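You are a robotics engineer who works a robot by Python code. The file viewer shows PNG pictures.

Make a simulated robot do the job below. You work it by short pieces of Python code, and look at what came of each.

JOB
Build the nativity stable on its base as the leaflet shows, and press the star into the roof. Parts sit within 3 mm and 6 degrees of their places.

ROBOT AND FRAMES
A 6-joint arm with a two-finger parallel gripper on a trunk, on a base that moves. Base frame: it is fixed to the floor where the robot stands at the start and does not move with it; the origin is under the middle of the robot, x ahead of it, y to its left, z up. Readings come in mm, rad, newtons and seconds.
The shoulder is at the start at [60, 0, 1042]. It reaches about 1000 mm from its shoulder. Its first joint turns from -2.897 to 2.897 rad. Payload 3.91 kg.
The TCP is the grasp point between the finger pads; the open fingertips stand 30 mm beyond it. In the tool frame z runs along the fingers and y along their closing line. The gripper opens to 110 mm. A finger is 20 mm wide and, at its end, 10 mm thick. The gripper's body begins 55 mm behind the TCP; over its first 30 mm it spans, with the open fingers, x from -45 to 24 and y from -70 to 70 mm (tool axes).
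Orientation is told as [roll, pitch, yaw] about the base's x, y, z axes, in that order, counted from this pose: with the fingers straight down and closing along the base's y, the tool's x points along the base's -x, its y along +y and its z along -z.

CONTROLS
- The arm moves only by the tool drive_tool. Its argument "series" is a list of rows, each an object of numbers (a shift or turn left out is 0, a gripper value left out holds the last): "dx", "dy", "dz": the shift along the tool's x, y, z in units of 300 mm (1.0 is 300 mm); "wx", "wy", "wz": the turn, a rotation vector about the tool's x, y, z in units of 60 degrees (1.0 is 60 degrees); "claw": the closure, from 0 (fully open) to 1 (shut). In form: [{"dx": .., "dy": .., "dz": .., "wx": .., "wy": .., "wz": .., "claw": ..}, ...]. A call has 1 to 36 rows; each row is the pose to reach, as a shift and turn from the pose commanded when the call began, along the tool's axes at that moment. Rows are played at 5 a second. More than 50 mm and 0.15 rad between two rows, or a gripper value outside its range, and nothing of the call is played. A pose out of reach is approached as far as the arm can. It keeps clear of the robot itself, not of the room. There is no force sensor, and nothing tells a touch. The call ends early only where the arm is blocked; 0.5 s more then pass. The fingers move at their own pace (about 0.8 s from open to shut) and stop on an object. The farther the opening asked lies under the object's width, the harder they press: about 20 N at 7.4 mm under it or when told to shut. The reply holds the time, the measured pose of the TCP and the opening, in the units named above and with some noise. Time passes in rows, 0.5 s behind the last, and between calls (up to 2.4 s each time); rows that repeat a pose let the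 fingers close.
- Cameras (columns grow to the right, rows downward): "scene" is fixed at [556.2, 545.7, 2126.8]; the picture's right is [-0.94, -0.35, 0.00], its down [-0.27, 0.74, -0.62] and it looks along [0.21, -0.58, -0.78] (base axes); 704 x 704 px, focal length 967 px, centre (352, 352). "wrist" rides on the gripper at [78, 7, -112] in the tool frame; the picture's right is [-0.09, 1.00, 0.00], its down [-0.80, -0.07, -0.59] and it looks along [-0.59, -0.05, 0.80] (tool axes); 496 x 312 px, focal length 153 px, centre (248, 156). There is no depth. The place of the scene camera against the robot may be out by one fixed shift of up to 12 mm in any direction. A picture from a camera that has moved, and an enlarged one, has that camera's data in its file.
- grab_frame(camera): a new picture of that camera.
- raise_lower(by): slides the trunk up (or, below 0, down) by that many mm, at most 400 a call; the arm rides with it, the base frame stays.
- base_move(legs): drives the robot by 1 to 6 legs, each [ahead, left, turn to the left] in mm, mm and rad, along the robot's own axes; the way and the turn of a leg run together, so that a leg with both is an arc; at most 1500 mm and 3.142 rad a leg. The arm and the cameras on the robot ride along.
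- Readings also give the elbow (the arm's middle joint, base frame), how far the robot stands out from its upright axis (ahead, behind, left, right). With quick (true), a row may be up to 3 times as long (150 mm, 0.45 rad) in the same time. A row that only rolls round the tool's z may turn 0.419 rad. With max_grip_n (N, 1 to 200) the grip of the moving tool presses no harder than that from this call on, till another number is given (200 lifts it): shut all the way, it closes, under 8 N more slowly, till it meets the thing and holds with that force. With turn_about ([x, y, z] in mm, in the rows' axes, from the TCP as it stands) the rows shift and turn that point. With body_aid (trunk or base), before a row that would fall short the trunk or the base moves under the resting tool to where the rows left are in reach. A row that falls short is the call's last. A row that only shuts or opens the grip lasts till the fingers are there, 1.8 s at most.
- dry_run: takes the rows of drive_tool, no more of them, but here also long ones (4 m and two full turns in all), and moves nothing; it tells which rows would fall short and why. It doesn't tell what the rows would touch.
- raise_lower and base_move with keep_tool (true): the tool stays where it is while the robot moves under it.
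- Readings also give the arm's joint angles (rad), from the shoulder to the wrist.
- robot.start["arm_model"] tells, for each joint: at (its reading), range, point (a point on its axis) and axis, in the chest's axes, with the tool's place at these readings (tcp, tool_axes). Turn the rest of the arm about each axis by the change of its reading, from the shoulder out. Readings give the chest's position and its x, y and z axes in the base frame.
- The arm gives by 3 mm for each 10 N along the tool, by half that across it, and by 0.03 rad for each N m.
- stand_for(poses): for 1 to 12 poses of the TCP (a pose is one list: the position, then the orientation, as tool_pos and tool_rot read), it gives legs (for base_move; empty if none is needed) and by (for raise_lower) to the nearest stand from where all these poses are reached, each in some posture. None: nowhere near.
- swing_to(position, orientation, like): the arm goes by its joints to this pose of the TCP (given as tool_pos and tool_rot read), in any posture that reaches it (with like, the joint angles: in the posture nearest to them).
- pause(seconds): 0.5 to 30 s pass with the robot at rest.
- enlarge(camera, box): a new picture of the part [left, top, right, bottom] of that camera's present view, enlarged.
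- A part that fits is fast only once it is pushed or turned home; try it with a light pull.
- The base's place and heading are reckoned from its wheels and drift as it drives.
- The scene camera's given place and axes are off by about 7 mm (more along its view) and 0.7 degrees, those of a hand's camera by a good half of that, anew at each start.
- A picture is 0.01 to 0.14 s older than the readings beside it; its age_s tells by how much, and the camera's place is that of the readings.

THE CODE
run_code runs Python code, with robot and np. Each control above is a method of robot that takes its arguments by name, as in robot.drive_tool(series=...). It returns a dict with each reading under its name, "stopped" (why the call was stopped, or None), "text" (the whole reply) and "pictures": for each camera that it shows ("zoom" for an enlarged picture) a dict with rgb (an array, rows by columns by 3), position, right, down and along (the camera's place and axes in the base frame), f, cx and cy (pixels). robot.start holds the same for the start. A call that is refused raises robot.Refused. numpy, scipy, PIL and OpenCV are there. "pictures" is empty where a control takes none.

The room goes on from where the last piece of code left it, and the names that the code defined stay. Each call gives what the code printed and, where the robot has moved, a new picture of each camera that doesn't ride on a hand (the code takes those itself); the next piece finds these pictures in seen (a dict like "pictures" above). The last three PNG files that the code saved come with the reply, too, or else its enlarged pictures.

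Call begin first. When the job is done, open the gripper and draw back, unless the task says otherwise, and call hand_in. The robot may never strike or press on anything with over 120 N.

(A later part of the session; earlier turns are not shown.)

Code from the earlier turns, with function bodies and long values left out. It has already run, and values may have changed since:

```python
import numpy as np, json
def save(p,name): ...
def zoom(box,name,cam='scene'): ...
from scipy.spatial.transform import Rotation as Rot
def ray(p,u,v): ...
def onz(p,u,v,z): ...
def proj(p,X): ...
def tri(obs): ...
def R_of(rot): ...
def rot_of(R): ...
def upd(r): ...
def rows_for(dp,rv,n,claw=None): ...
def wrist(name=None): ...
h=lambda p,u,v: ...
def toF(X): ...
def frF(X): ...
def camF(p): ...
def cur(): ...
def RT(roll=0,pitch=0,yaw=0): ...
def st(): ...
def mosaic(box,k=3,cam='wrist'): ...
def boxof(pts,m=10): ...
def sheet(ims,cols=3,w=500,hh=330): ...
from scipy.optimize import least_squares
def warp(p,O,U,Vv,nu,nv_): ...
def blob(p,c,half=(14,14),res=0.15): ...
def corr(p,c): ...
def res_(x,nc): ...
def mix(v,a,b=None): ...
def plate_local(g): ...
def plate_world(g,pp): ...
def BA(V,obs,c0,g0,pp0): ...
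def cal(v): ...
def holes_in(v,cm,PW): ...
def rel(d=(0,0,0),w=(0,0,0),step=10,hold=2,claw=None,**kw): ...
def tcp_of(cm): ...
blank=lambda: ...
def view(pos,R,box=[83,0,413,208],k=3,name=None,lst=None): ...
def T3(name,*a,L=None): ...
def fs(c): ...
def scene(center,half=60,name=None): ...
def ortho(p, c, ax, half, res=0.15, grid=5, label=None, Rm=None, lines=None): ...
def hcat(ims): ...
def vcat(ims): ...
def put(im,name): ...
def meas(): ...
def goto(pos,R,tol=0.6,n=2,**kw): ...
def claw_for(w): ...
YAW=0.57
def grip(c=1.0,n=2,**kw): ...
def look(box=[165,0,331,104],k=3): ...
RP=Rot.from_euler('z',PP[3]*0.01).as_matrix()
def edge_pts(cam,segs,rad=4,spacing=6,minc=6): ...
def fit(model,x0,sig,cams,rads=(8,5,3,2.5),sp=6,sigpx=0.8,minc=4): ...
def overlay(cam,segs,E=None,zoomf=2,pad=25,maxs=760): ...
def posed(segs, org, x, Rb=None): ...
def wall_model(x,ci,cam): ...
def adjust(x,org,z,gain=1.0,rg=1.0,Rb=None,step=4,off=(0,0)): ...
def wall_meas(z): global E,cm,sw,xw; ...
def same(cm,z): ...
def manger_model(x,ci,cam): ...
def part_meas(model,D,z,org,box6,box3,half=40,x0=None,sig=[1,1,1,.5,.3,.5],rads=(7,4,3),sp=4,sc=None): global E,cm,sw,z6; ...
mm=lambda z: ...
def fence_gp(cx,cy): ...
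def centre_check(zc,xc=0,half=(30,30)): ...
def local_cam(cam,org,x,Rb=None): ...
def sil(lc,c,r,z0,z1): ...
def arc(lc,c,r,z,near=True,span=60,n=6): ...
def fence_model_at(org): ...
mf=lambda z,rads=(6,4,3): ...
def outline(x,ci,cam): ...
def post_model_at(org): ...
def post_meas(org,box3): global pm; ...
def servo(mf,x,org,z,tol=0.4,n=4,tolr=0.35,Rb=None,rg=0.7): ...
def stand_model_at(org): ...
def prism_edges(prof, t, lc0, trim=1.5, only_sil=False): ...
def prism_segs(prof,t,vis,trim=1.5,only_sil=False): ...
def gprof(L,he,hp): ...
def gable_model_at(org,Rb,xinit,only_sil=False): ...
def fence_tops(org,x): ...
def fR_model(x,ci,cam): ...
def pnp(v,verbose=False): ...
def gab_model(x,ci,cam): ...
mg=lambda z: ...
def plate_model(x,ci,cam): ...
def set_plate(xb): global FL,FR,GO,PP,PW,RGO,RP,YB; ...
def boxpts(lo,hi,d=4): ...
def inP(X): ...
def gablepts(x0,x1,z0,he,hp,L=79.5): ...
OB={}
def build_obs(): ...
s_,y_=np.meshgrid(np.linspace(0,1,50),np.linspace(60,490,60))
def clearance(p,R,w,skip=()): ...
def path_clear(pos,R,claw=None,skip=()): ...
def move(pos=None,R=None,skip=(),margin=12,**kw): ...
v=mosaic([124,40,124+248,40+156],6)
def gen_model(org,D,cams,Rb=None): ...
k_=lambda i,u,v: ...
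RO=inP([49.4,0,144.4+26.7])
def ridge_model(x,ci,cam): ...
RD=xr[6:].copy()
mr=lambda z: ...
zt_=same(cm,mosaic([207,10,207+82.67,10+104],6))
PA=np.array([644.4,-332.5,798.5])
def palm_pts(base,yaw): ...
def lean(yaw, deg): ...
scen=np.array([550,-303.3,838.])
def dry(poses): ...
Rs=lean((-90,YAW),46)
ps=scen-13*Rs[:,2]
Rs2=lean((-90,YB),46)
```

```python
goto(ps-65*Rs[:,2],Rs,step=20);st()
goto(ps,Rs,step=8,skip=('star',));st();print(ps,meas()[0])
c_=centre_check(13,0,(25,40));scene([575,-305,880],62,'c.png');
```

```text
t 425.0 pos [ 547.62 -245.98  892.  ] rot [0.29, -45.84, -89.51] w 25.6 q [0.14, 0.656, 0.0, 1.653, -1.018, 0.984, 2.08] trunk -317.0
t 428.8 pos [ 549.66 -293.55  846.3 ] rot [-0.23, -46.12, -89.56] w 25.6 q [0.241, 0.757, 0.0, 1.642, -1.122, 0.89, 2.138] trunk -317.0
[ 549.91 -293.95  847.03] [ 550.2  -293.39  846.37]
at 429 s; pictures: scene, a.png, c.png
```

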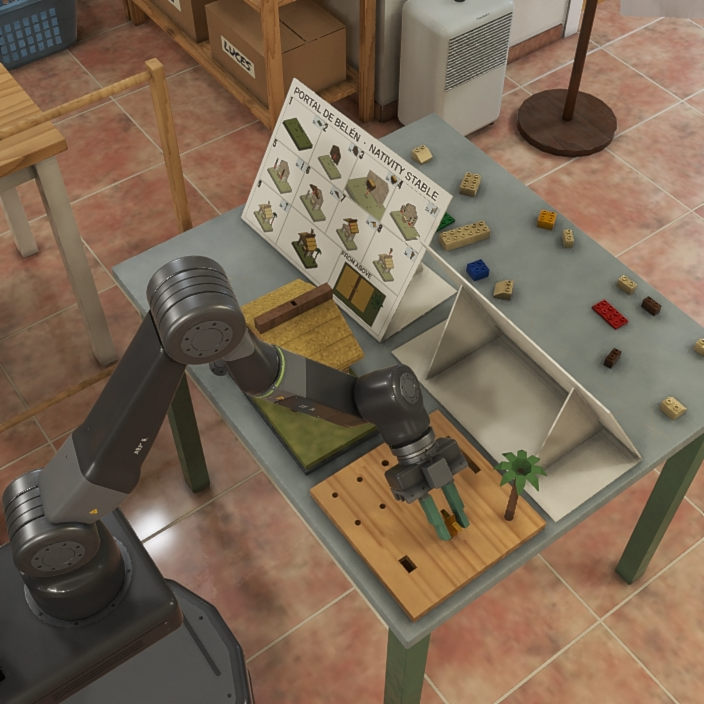

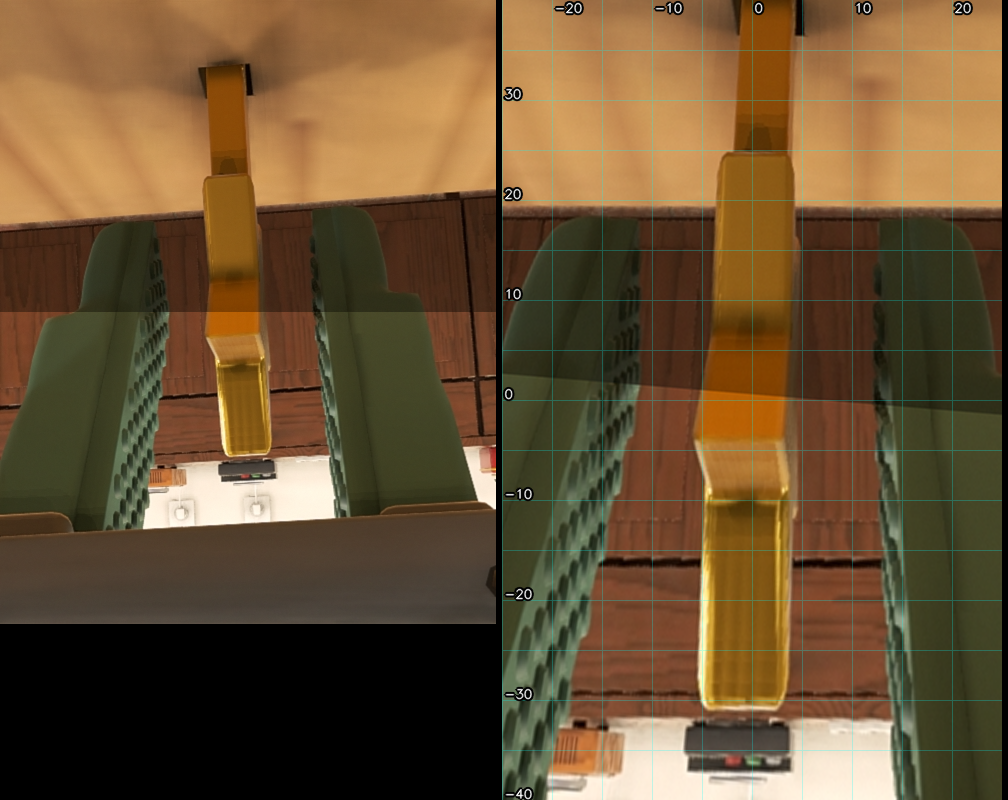

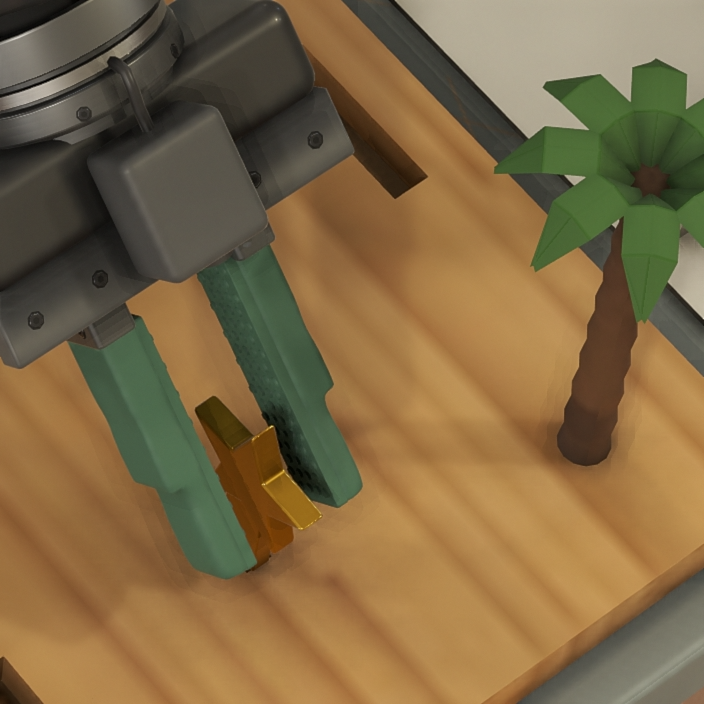

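```python
grip(1.0,3);st();GS=meas();print(GS[0],np.degrees(rot_of(GS[1])))
rel((0,0,6),step=3);rel((0,0,16),step=5);st();OB.pop('star')
v=mosaic([207,70,207+82.67,70+104],6);s_=scene([550,-303,840],25)
put(hcat([v['rgb'],s_['rgb']]),'b.png')
move([530,-260,920],Rs,step=20);move([520,-240,1080],Rs);st()
off=GS[0]-np.array([550,-303.3,800])
HO=RO+[0,0,0.4]
goto([HO[0],HO[1]+off[1],1080],Rs2);st()
goto(HO+off+[0,0,22],Rs2,step=10);st()
v=mosaic([207,55,207+82.67,55+156],6);s_=scene(HO+[0,0,15],25)
put(hcat([v['rgb'],s_['rgb']]),'a.png');v3=mosaic([83,0,83+330.6,208],3);save(v3,'c.png')
```

```text
t 430.2 pos [ 549.68 -293.41  846.5 ] rot [-0.29, -46.12, -89.56] w 7.5 q [0.241, 0.757, 0.0, 1.642, -1.121, 0.892, 2.135] trunk -317.0
[ 550.25 -293.28  846.53] [ -0.3  -46.11 -89.54]
t 432.5 pos [ 549.57 -292.16  868.9 ] rot [-0.29, -46.12, -89.56] w 7.5 q [0.234, 0.723, 0.0, 1.625, -1.08, 0.92, 2.079] trunk -317.0
t 435.6 pos [ 520.16 -239.78 1081.6 ] rot [0.57, -45.84, -89.96] w 7.5 q [0.108, 0.386, 0.0, 1.445, -0.833, 1.3, 1.686] trunk -317.0
t 440.3 pos [ 538.21  100.29 1079.4 ] rot [0.11, -46.01, -91.57] w 7.5 q [-0.567, 0.548, 0.0, 1.199, -0.67, 1.845, 2.128] trunk -317.0
t 443.0 pos [ 536.6   100.18 1045.5 ] rot [0.0, -46.07, -90.94] w 7.5 q [-0.571, 0.564, 0.0, 1.274, -0.66, 1.772, 2.178] trunk -317.0
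at 443 s; pictures: scene, b.png, a.png, c.png
```

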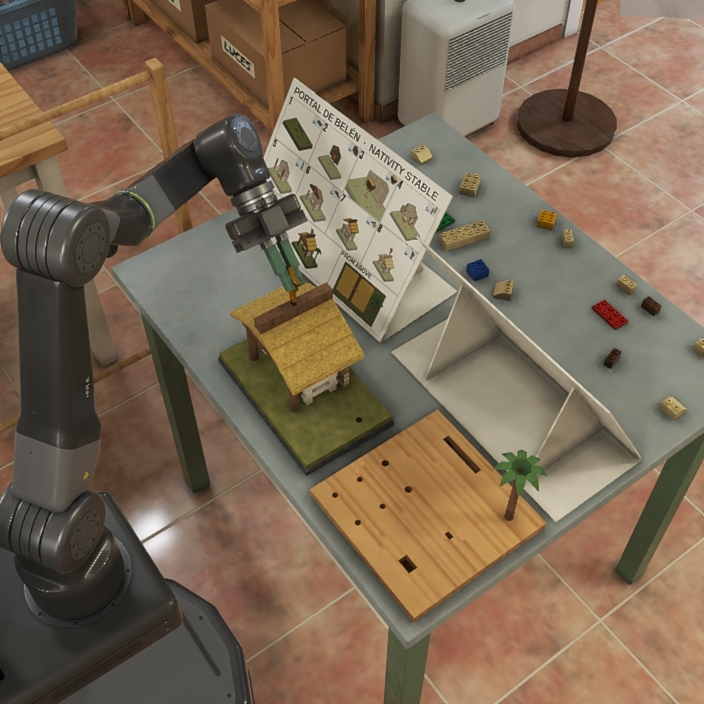

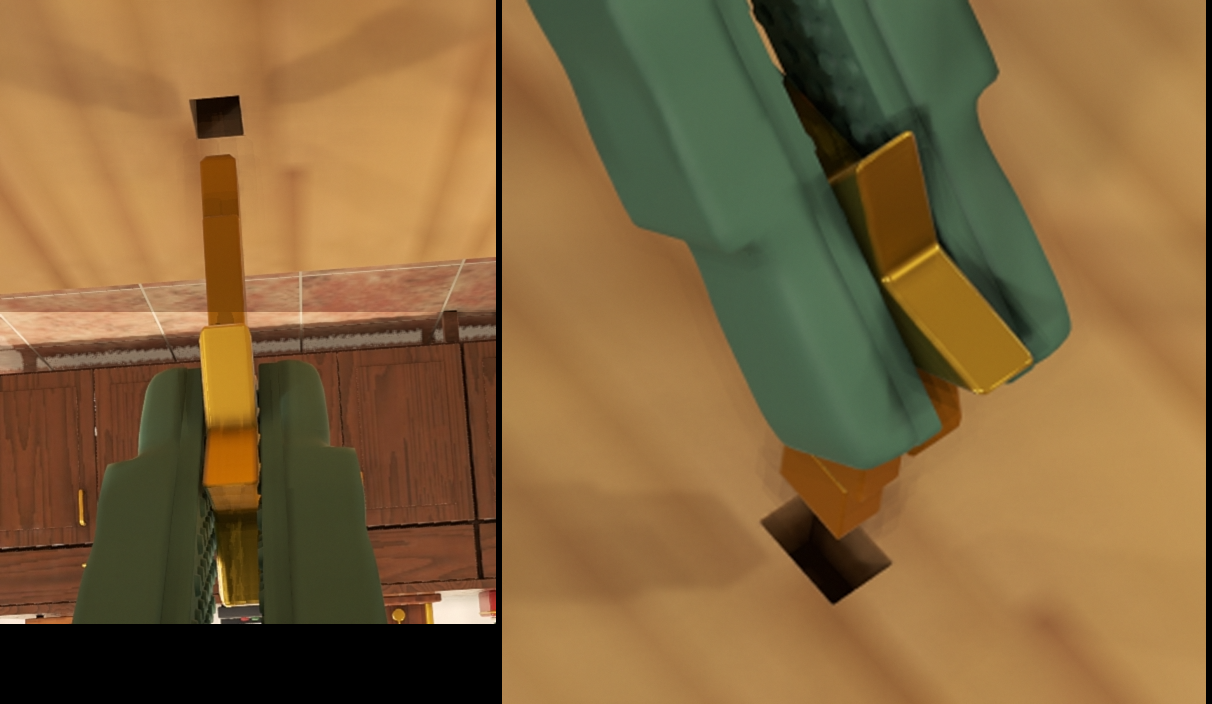

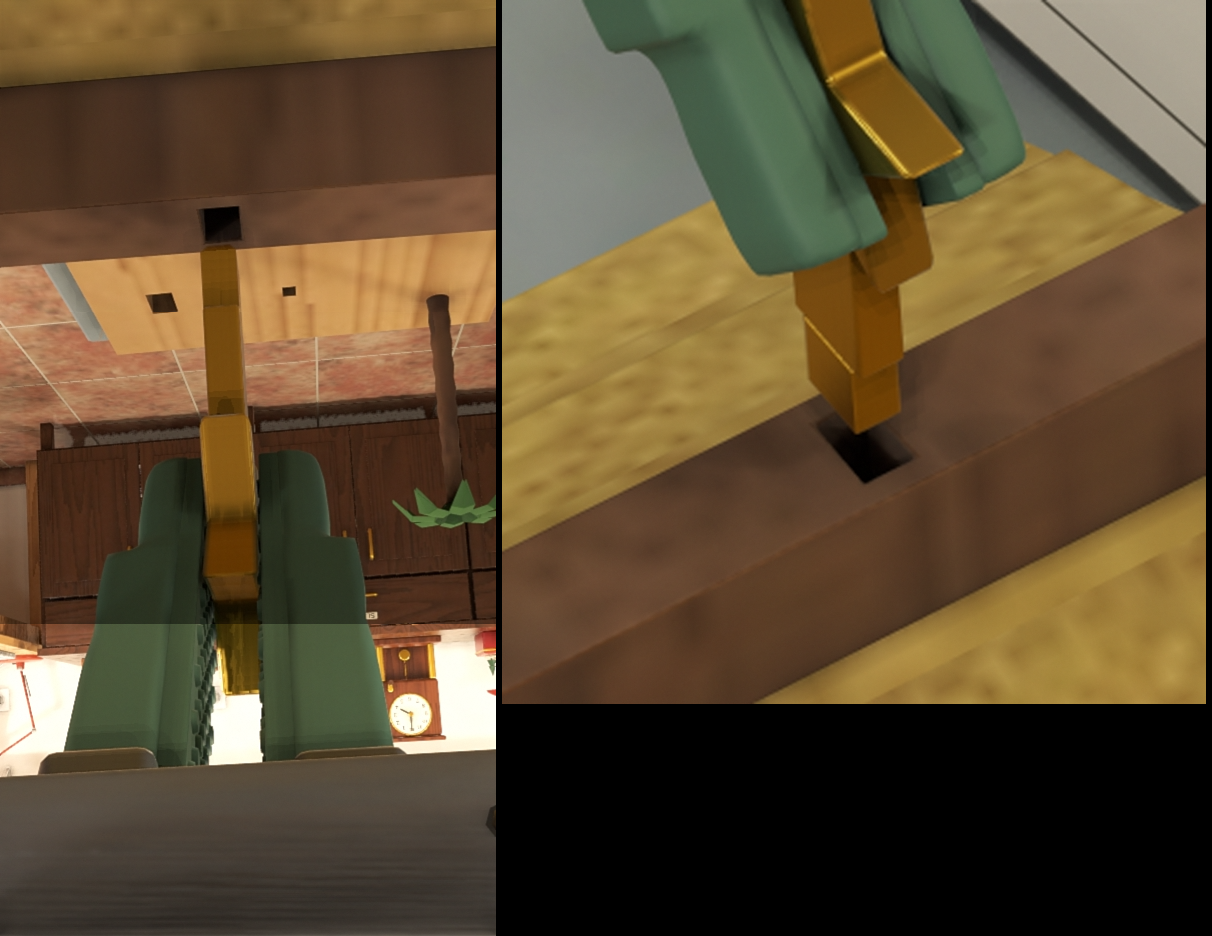

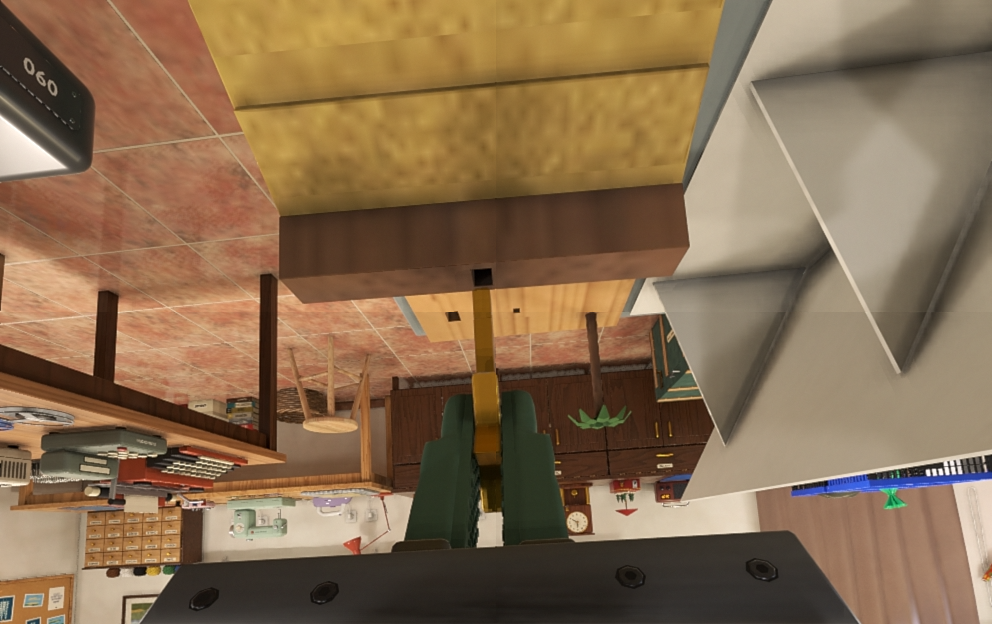

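```python
def cam_fit(cams,segsets,sig,rads=(8,5,3,2.5),sp=4,minc=4):
    d=np.zeros(6);sig=np.array(sig,float)
    for rad in rads:
        E=[edge_pts(corr(c,d),s,rad,sp,minc) for c,s in zip(cams,segsets)]
        def f(d):
            out=[]
            for c,s,e in zip(cams,segsets,E):
                if not e: continue
                sg=proj(corr(c,d),np.array(s));I=[k[0] for k in e];U=np.array([k[1] for k in e]);a=sg[I,0];dd=sg[I,1]-a;dd/=np.linalg.norm(dd,axis=1)[:,None]
                out.append((dd[:,0]*(U-a)[:,1]-dd[:,1]*(U-a)[:,0])/0.8)
            return np.concatenate(out+[d/sig])
        s=least_squares(f,d,loss='cauchy',f_scale=1.5);d=s.x
    return d,E,np.median(np.abs(s.fun[:-6]))*.8
Lr,w_,hh=RD[0]/2,RD[1]/2,RD[2];hx,hy=3.3,5.35;Z6=np.zeros(6)
rs_w3=posed([[(-Lr+2,-w_,0),(-8,-w_,0)],[(8,-w_,0),(Lr-2,-w_,0)],[(-Lr+2,w_,-hh),(Lr-2,w_,-hh)]]+[[(g*Lr,-w_+2,0),(g*Lr,w_-2,0)] for g in(-1,1)]+[[(g*Lr,w_,-2),(g*Lr,w_,-hh+2)] for g in(-1,1)],HO,Z6)
rs_w6=posed([[(-hx+.7,hy,0),(hx-.7,hy,0)],[(hx,1,0),(hx,hy-.7,0)],[(-hx,1,0),(-hx,hy-.7,0)]],HO,Z6)
rs_s=posed([[(-hx,-hy+.7,0),(-hx,hy-2,0)],[(-hx+.7,-hy,0),(hx-.7,-hy,0)],[(-40,w_,0),(-8,w_,0)],[(12,w_,0),(40,w_,0)],[(-25,-w_,-hh),(30,-w_,-hh)]],HO,Z6)
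def star_model(x,ci,cam,z=99):
    a,b,td,sb_=x[6:10];a/=2;b/=2;sb_/=2;low=max(-td+.7,-z+1.0)
    if ci==0:
        s=[[(-a,b,low),(-a,b,-2)],[(a,-b,low),(a,-b,-3)],[(a,-sb_,1),(a,-sb_,12)],[(-a,sb_,1),(-a,sb_,7)],[(-a+.7,-sb_,0),(a-.7,-sb_,0)]]
        if z>td+.5: s+=[[(-a,-b+.8,-td),(-a,b-.8,-td)],[(-a+.8,-b,-td),(a-.8,-b,-td)]]
    else:
        s=[[(g*a,sb_,1),(g*a,sb_,18)] for g in(-1,1)]+[[(g*a,b,low),(g*a,b,-2)] for g in(-1,1)]+[[(-2.5,13.5,20.1),(2.5,13.5,20.1)]][:0]
        if z>td+.5: s+=[[(-a+.8,b,-td),(a-.8,b,-td)]]
    return posed(s,HO,x)
def star_cams(fresh=True):
    global v,v3,s_
    if fresh: v=mosaic([207,65,207+82.67,65+52],6);v3=mosaic([165,40,165+165.33,40+104],3);s_=scene(HO+[0,0,15],25)
    c6,c3=cal(v),cal(v3)
    d,E,m=cam_fit([c3,c6],[rs_w3,rs_w6],[.7,.7,.7,.15,.15,.15],sp=3);c6=corr(c6,d)
    ds,E2,m2=cam_fit([s_],[rs_s],[.7,.7,.01,.001,.001,.001],rads=(10,6,4),sp=5,minc=2);cs=corr(s_,ds)
    print('wrist corr',d,round(m,2),'scene corr',ds[:2],round(m2,2),'tcp',tcp_of(c6)[0])
    return cs,c6,corr(c3,d),E,E2
cs,c6,c3,E1,E2=star_cams(False)
xs,E=fit(star_model,[-.5,0,22,0,0,0,6,10,12,13.7],[1.5,1.5,1.5,.5,.5,.3,.3,.5,1.5,.5],[cs,c6],rads=(12,8,5,3),sp=3)
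put(hcat([overlay(cs,np.concatenate([star_model(xs,0,None),rs_s]),E[0]+E2[0],2),overlay(c6,np.concatenate([star_model(xs,1,None),rs_w6]),E[1]+E1[1],4),overlay(c3,rs_w3,E1[0],2,maxs=500)]),'a.png')
```

```text
wrist corr [ 0.81 -0.84 -0.8  -0.02  0.18 -0.72] 0.27 scene corr [ 0.12 -0.23] 0.74 tcp [ 538.03  100.99 1044.96]
fit [-0.44  0.51 18.15 -0.66  0.16 -1.09  5.99 10.06 10.32 13.33] 
 sd [0.02 0.04 0.12 0.32 0.11 0.25 0.03 0.08 0.12 0.12] n [105, 102] med px 0.17
at 443 s; pictures: a.png
```

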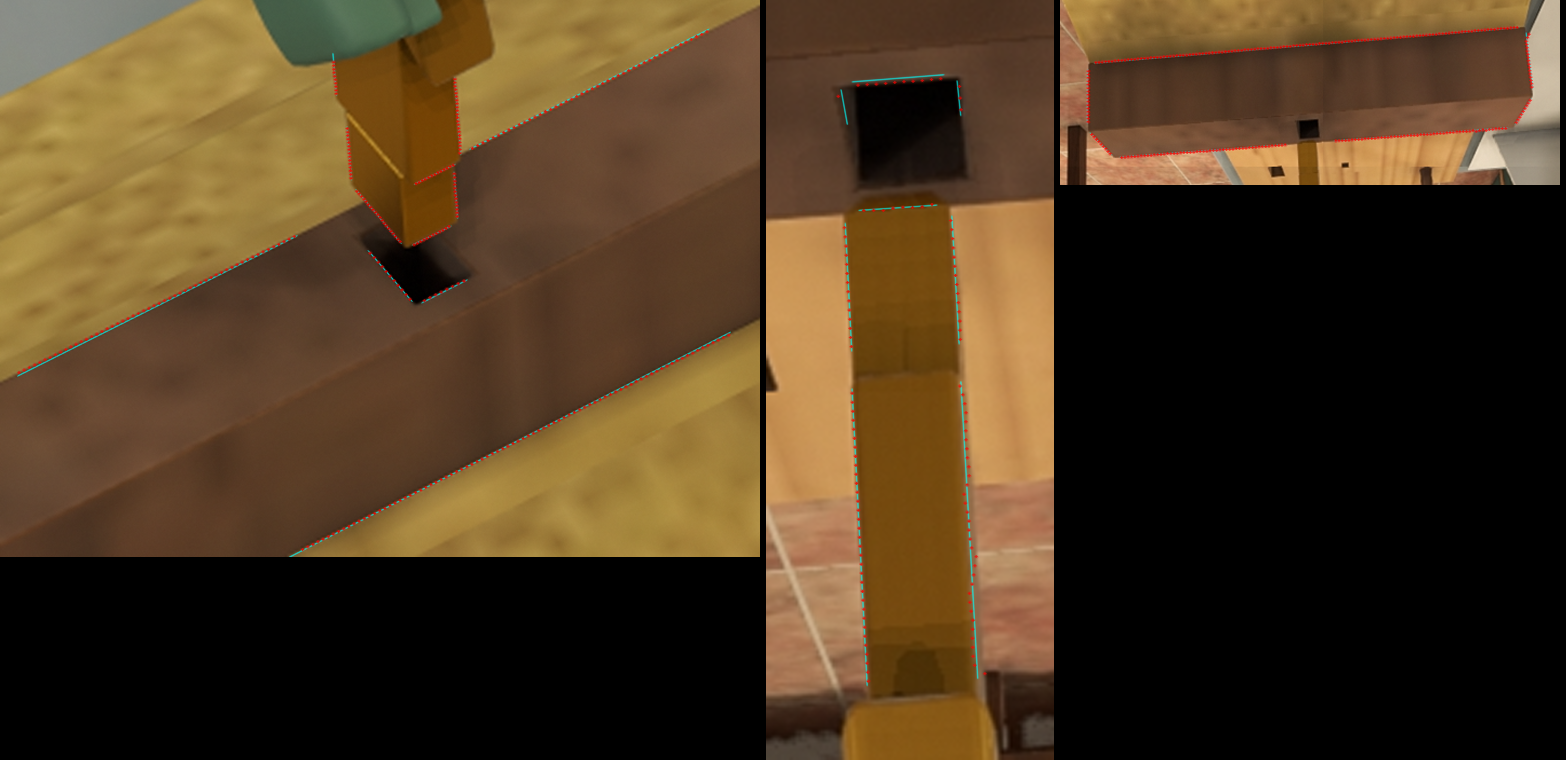

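```python
sw_rest=scene(RO,45)
def ridge_rest(x,ci,cam):
    if ci==0: s=[[(-Lr+2,w_,0),(-25,w_,0)],[(25,w_,0),(Lr-2,w_,0)],[(-Lr,w_,-2),(-Lr,w_,-hh+3)],[(Lr,-w_+2,0),(Lr,w_-2,0)],[(Lr,-w_,-2),(Lr,-w_,-hh+2)],[(-Lr+2,-w_,-hh),(Lr-2,-w_,-hh)]]
    else: s=[[(-40,-w_,0),(60,-w_,0)],[(-40,w_,-hh*0),(60,w_,0)]]+[[(g*hx,-hy+1,0),(g*hx,hy-1,0)] for g in(-1,1)]
    return posed(s,RO,x)
xR,E=fit(ridge_rest,[0,0,.4,0,0,0],[1,1,.3,.2,.3,1],[sw_rest,zt_],rads=(5,3,2.5),sp=5,minc=3)
HO=posed([[0,0,0]],RO,xR)[0];RH=RP@Rot.from_rotvec(np.radians(xR[3:6])).as_matrix()
rs_w3=posed([[(-Lr+2,-w_,0),(-8,-w_,0)],[(8,-w_,0),(Lr-2,-w_,0)],[(-Lr+2,w_,-hh),(Lr-2,w_,-hh)]]+[[(g*Lr,-w_+2,0),(g*Lr,w_-2,0)] for g in(-1,1)]+[[(g*Lr,w_,-2),(g*Lr,w_,-hh+2)] for g in(-1,1)],HO,Z6,RH)
rs_w6=posed([[(-hx+.7,hy,0),(hx-.7,hy,0)],[(hx,1,0),(hx,hy-.7,0)]],HO,Z6,RH)
rs_s=posed([[(-hx,-hy+.7,0),(-hx,hy-2,0)],[(-hx+.7,-hy,0),(hx-.7,-hy,0)],[(-40,w_,0),(-8,w_,0)],[(12,w_,0),(40,w_,0)],[(-25,-w_,-hh),(30,-w_,-hh)]],HO,Z6,RH)
def star_model(x,ci,cam,z=99):
    a,b,td,sb_=x[6:10];a/=2;b/=2;sb_/=2;low=max(-SD[2]+1.2,-z+1.0)
    if ci==0:
        s=[[(a,-sb_,1),(a,-sb_,12)],[(-a,sb_,1),(-a,sb_,7)],[(-a+.7,-sb_,0),(a-.7,-sb_,0)]]
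        if low<-4: s+=[[(-a,b,low),(-a,b,-2)],[(a,-b,low),(a,-b,-3)]]
        if z>SD[2]+.5: s+=[[(-a,-b+.8,-td),(-a,b-.8,-td)],[(-a+.8,-b,-td),(a-.8,-b,-td)]]
    else:
        s=[[(-a,sb_,1),(-a,sb_,18)],[(a,-sb_,5),(a,-sb_,12)]]
        if low<-4: s+=[[(g*a,b,low),(g*a,b,-2)] for g in(-1,1)]
        if z>SD[2]+.5: s+=[[(-a+.8,b,-td),(a-.8,b,-td)]]
    return posed(s,HO,x,RH)
SD=[6,10,11.5,13.5]
cs,c6,c3,E1,E2=star_cams(False)
xs,E=fit(star_model,[-.4,0,18.5,0,0,0,*SD],[1.5,1.5,1.5,.5,.5,.2,.3,.3,1.5,.5],[cs,c6],rads=(4,3,3),sp=3)
def star_show(xs,z=99): put(hcat([overlay(cs,np.concatenate([star_model(xs,0,None,z),rs_s[:2]]),E[0]+E2[0],3,pad=40),overlay(c6,np.concatenate([star_model(xs,1,None,z),rs_w6]),E[1]+E1[1],4)]),'a.png')
star_show(xs)
```

```text
fit [-0.09 -0.11  0.38 -0.18 -0.04 -0.38] 
 sd [0.02 0.01 0.04 0.15 0.03 0.02] n [230, 264] med px 0.07
wrist corr [ 0.65 -0.8  -0.69 -0.03  0.01 -0.34] 0.26 scene corr [ 0.13 -0.07] 0.13 tcp [ 537.62  100.91 1044.96]
fit [-0.53  0.25 18.36  0.29 -0.18 -0.09  5.93 10.   10.54 13.23] 
 sd [0.02 0.04 0.1  0.29 0.11 0.17 0.03 0.07 0.11 0.1 ] n [106, 83] med px 0.19
at 443 s; pictures: a.png
```

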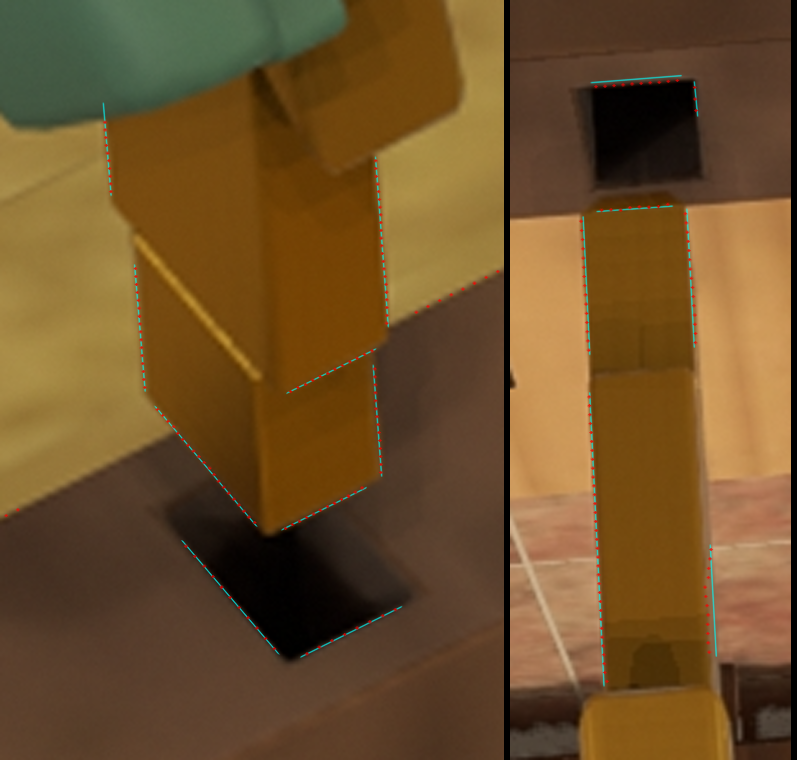

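```python
SD=xs[6:].copy()
def ms(z,rads=(5,3,3)):
    global cs,c6,c3,E1,E2,E
    cs,c6,c3,E1,E2=star_cams()
    x,E=fit(lambda x,ci,cam:star_model(x,ci,cam,z),[0,0,z,0,0,0,*SD],[1,1,1.5,.3,.3,.1,.01,.01,.01,.01],[cs,c6],rads=rads,sp=3)
    star_show(x,z);return x
xs=servo(ms,xs,HO,14.2,tol=0.35,Rb=RH,rg=0,tolr=0.7)
```

```text
wrist corr [ 0.15 -0.14 -0.53 -0.03  0.04 -0.3 ] 0.24 scene corr [ 0.16 -0.09] 0.12 tcp [ 538.53  100.63 1040.12]
fit [ 0.41  0.27 13.5   0.25 -0.16  0.01  5.94  9.99 10.54 13.23] 
 sd [0.02 0.03 0.04 0.19 0.1  0.08 0.01 0.01 0.01 0.01] n [102, 55] med px 0.22
wrist corr [-0.07  0.03 -0.56 -0.06 -0.02 -0.32] 0.22 scene corr [ 0.15 -0.08] 0.13 tcp [ 539.    100.57 1041.42]
fit [ 0.86  0.25 14.81  0.16 -0.11 -0.03  5.93  9.99 10.54 13.23] 
 sd [0.02 0.03 0.04 0.18 0.1  0.09 0.01 0.01 0.01 0.01] n [102, 55] med px 0.2
wrist corr [-0.08  0.07 -0.54 -0.06 -0.02 -0.34] 0.23 scene corr [ 0.15 -0.08] 0.13 tcp [ 539.01  100.61 1041.36]
fit [ 0.85  0.29 14.75  0.17 -0.12 -0.03  5.93  9.99 10.54 13.23] 
 sd [0.02 0.03 0.04 0.18 0.1  0.09 0.01 0.01 0.01 0.01] n [102, 55] med px 0.21
wrist corr [-0.15 -1.15 -0.68 -0.   -0.01 -0.26] 0.25 scene corr [ 0.14 -0.07] 0.12 tcp [ 537.42  100.33 1041.1 ]
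fit [-0.72 -0.18 14.44  0.15 -0.15 -0.02  5.93  9.99 10.54 13.23] 
 sd [0.02 0.03 0.04 0.17 0.1  0.09 0.01 0.01 0.01 0.01] n [102, 55] med px 0.18
wrist corr [ 0.01 -0.01  0.69 -0.08  0.03 -0.25] 0.26 scene corr [ 0.17 -0.09] 0.13 tcp [ 537.89  100.29 1040.3 ]
fit [-0.22 -0.2  13.68  0.29 -0.16  0.01  5.94  9.99 10.54 13.23] 
 sd [0.02 0.03 0.04 0.19 0.1  0.09 0.01 0.01 0.01 0.01] n [102, 55] med px 0.24
at 447 s; pictures: scene, a.png
```

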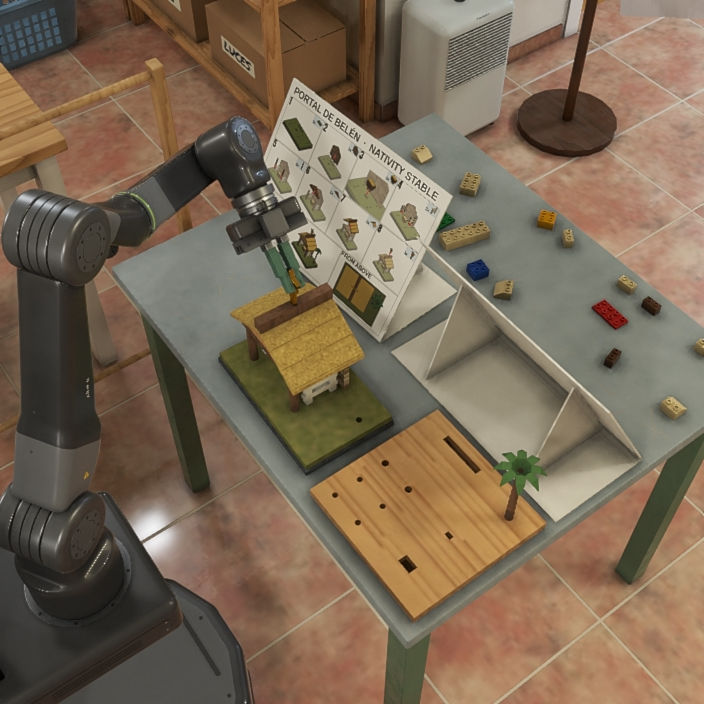

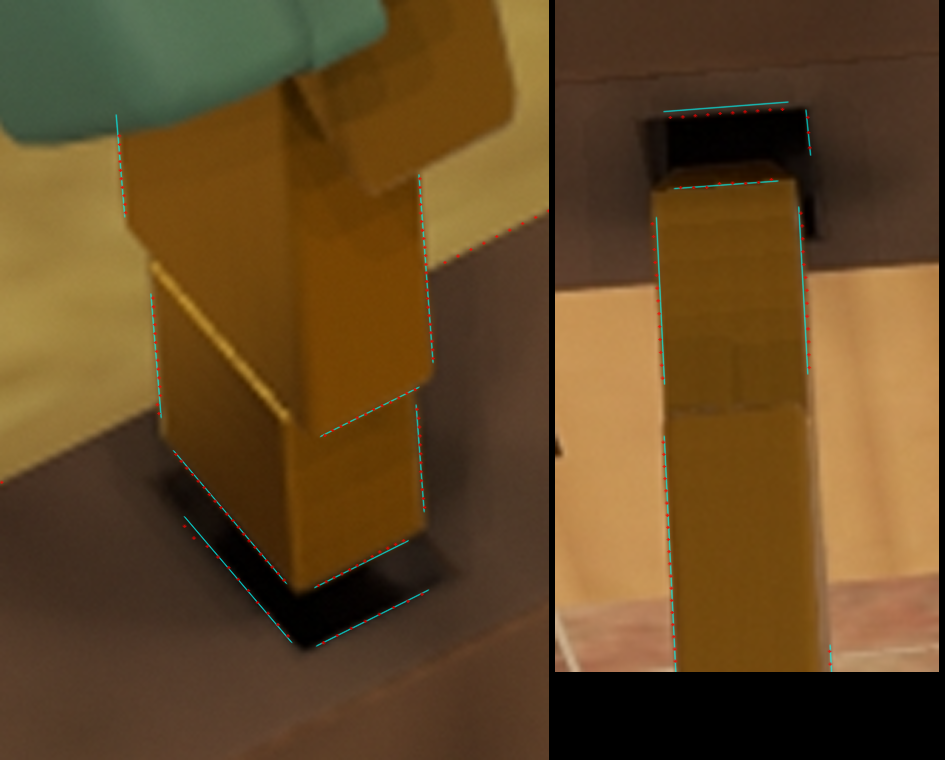

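```python
cmdz=xs[2]
for i in range(3):
    rel((0.1 if i==0 else 0,0.1 if i==0 else 0,-3),step=1);cmdz-=3;xs=ms(max(cmdz,xs[2]-3)+0.3,rads=(8,5,3));print('cmd',round(cmdz,2),'is',round(xs[2],2))
    if xs[2]-cmdz>1.5: break
```

```text
wrist corr [-0.13 -0.25 -0.06 -0.02  0.01 -0.21] 0.26 scene corr [ 0.15 -0.08] 0.1 tcp [ 538.49  100.51 1037.47]
fit [ 0.36  0.5  10.71  0.   -0.04 -0.02  5.93 10.   10.54 13.23] 
 sd [0.03 0.06 0.09 0.25 0.14 0.09 0.01 0.01 0.01 0.01] n [70, 48] med px 0.18
cmd 10.68 is 10.71
wrist corr [ 0.01  0.2  -0.22  0.01  0.03 -0.34] 0.27 scene corr [ 0.46 -0.09] 0.34 tcp [ 538.44  100.67 1034.64]
fit [ 0.28 -0.23  8.58  0.13 -0.02 -0.01  5.93 10.   10.54 13.23] 
 sd [0.04 0.07 0.1  0.29 0.17 0.09 0.01 0.01 0.01 0.01] n [60, 36] med px 0.21
cmd 7.68 is 8.58
wrist corr [ 0.26 -0.89  1.15 -0.15  0.15 -0.22] 0.11 scene corr [ 0.1 -0. ] 0.18 tcp [ 538.96   99.64 1031.21]
fit [ 0.93  0.96  4.28  0.22  0.23 -0.03  5.93 10.   10.54 13.23] 
 sd [0.04 0.08 0.1  0.38 0.23 0.1  0.01 0.01 0.01 0.01] n [49, 30] med px 0.12
cmd 4.68 is 4.28
at 451 s; pictures: scene, a.png
```

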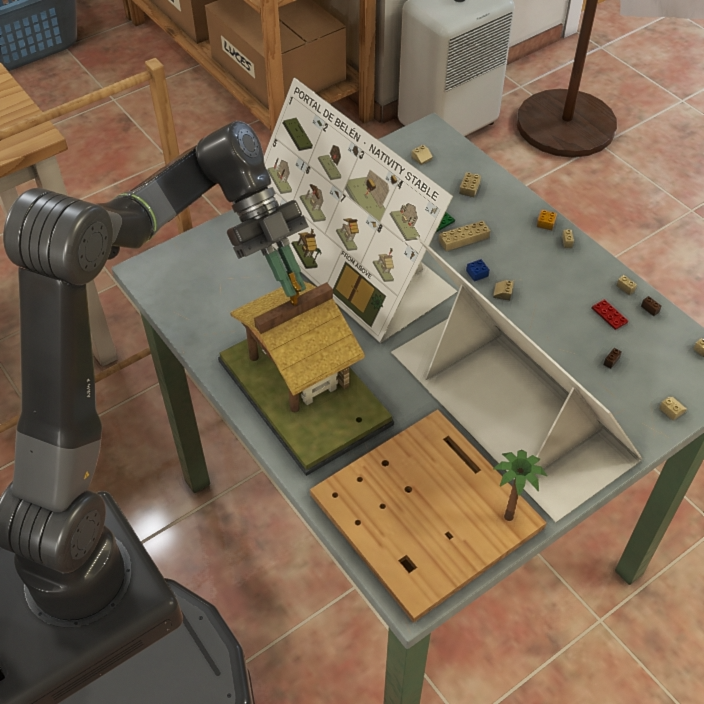

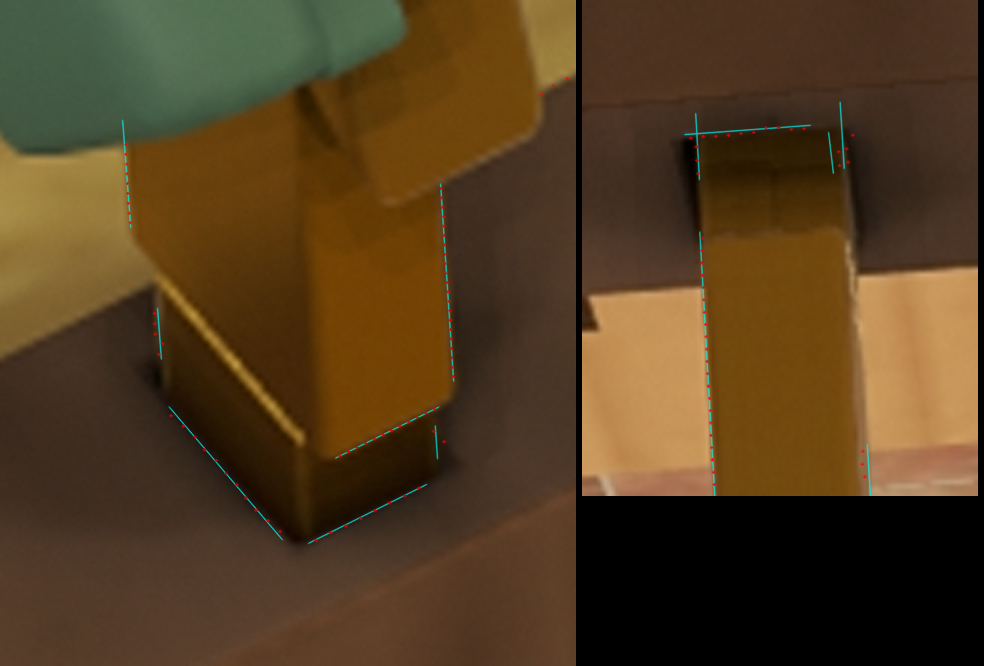

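```python
def star_look(name='a.png'):
    global cs,c6
    v=mosaic([207,65,207+82.67,65+104],6);v3=mosaic([165,40,165+165.33,40+104],3);s_=scene(HO+[0,0,12],20)
    c6,c3=cal(v),cal(v3);d,E,m=cam_fit([c3],[rs_w3],[.7,.7,.7,.15,.15,.15],sp=3);c6=corr(c6,d);p,R=tcp_of(c6)
    put(hcat([s_['rgb'],v['rgb']]),name);return p,R
for i,dz in enumerate((2.5,2.5,2.5)):
    rel((-0.3 if i==0 else 0,0,-dz),step=1);cmdz-=dz;p,R=star_look('abc'[i]+'.png');print('cmd',round(cmdz,2),'is',round(p[2]-1026.6,2),p,np.degrees(rot_of(R)),cur()[0])
```

```text
cmd 2.18 is 2.12 [ 538.89   99.51 1028.72] [ -0.34 -46.1  -90.35] [ 537.59  101.92 1029.3 ]
cmd -0.32 is -0.24 [ 539.13   99.46 1026.36] [ -0.45 -46.08 -90.48] [ 536.46   99.84 1026.7 ]
cmd -2.82 is -0.22 [ 538.67   99.08 1026.38] [ -0.06 -46.14 -90.42] [ 536.46   99.48 1026.8 ]
at 454 s; pictures: scene, a.png, b.png, c.png
```

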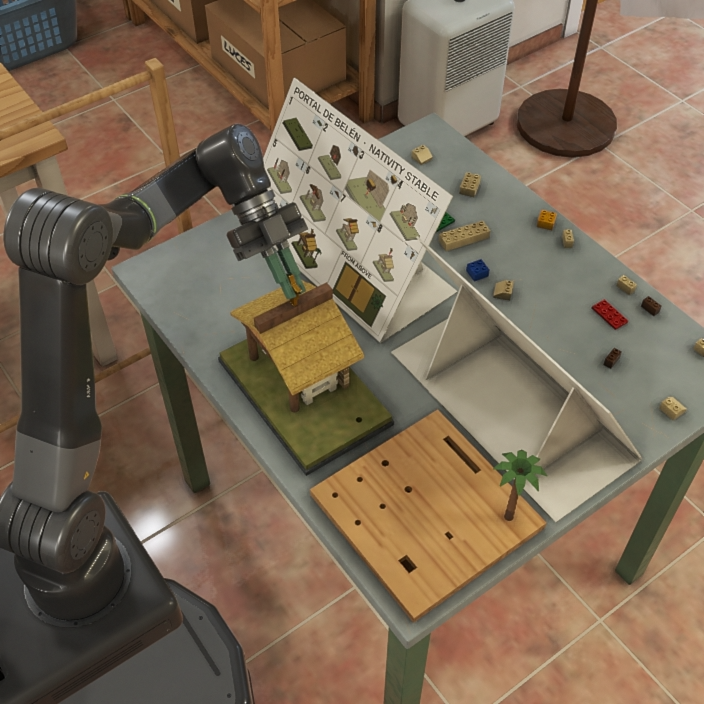

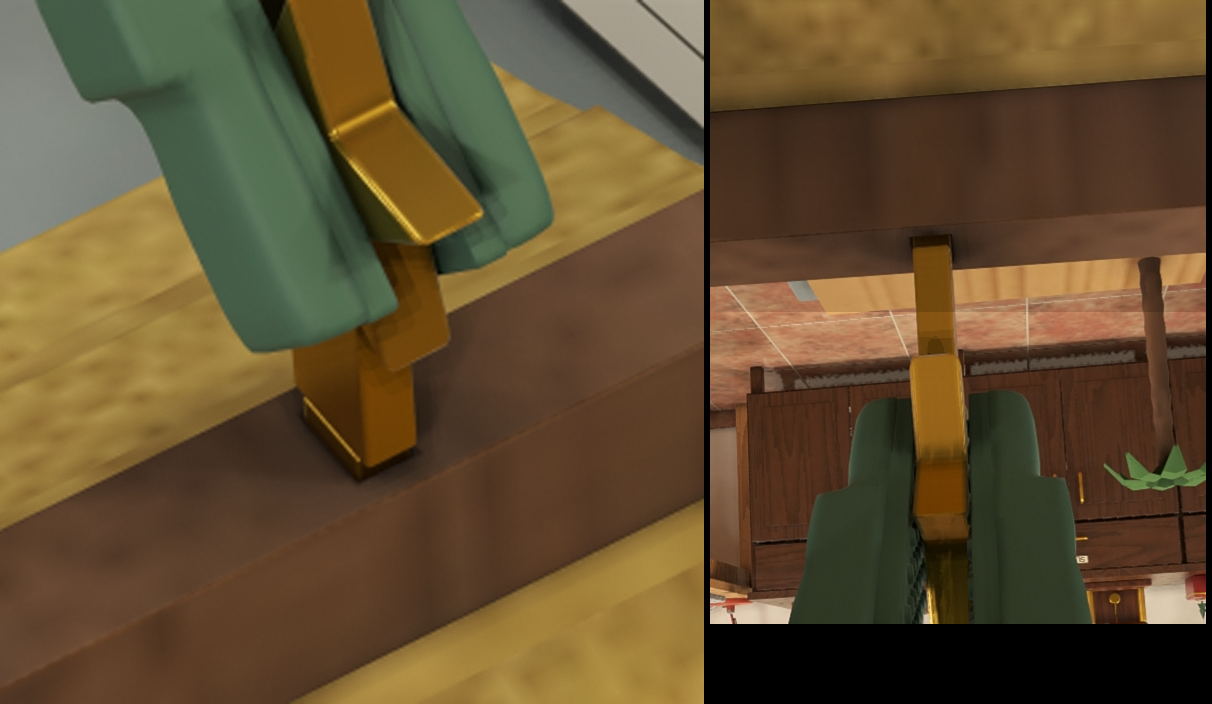

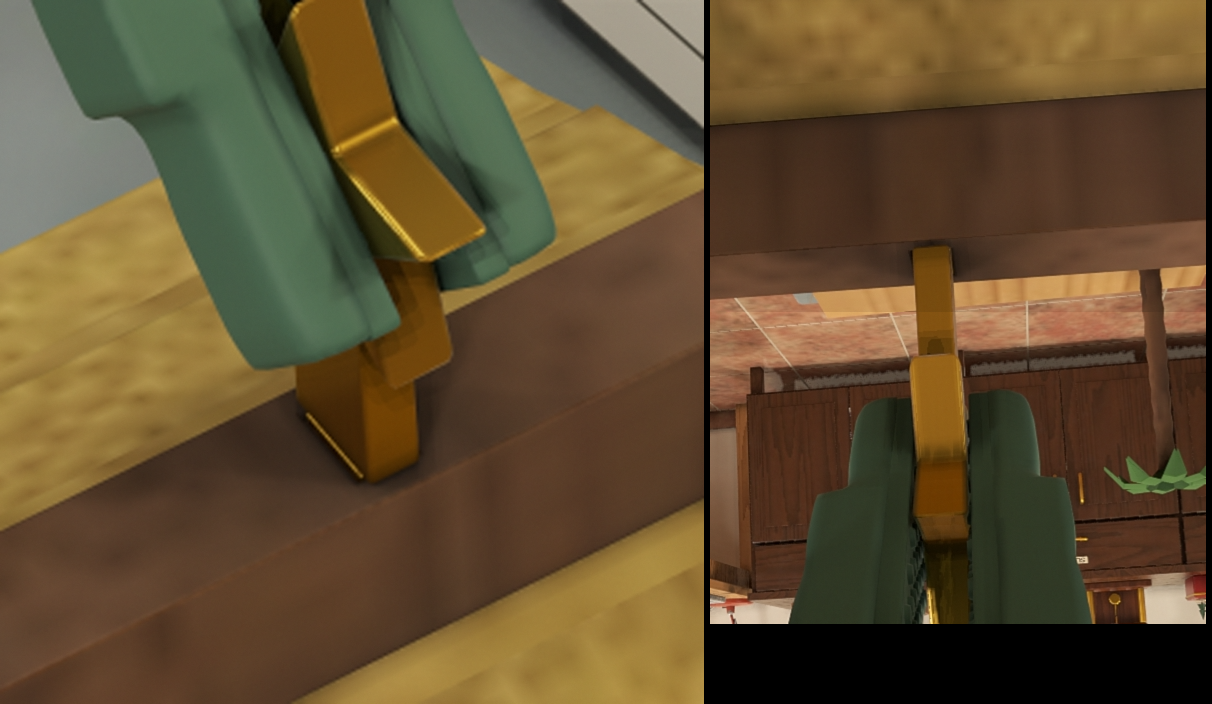

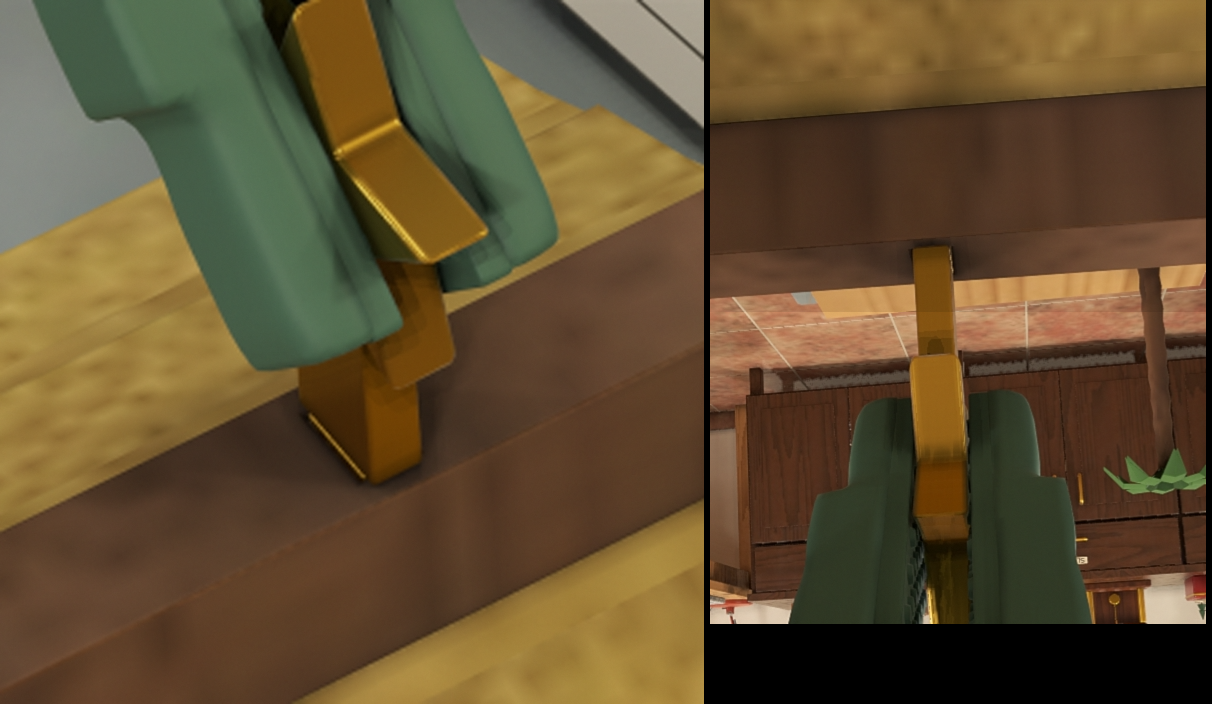

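```python
def ridge_dz():
    s=scene(RO,45);x,E=fit(ridge_rest,xR,[.01,.01,5,.01,1,.01],[s],rads=(14,8,4,3),sp=5,minc=3);return x[2]-xR[2]
print('roof dz pressed',ridge_dz())
rel((0,0,2.6),step=1);cmdz+=2.6;p,R=star_look('a.png');print(cmdz,p,'roof dz',ridge_dz())
rel((0,0,3),step=1);cmdz+=3;p,R=star_look('b.png');print(cmdz,p,'roof dz',ridge_dz());st()
```

```text
fit [-0.1  -0.1   0.96 -0.18  0.57 -0.38] 
 sd [0.01 0.01 0.02 0.01 0.03 0.01] n [230] med px 0.05
roof dz pressed 0.5800433159358407
fit [-0.34 -0.11  1.06 -0.18  0.6  -0.38] 
 sd [0.05 0.01 0.02 0.01 0.03 0.01] n [230] med px 0.06
-0.2215496761809823 [ 539.04   99.23 1026.52] roof dz 0.685317056106288
fit [-0.09  1.97  1.9  -0.18  0.07 -0.84] 
 sd [0.01 0.09 0.12 0.01 0.12 0.09] n [231] med px 0.12
2.7784503238190177 [ 538.98   99.2  1026.53] roof dz 1.5259974360041608
t 456.2 pos [ 536.35  101.81 1030.1 ] rot [0.0, -46.07, -91.0] w 7.5 q [-0.572, 0.576, 0.0, 1.299, -0.654, 1.744, 2.204] trunk -317.0
at 456 s; pictures: scene, a.png, b.png
```

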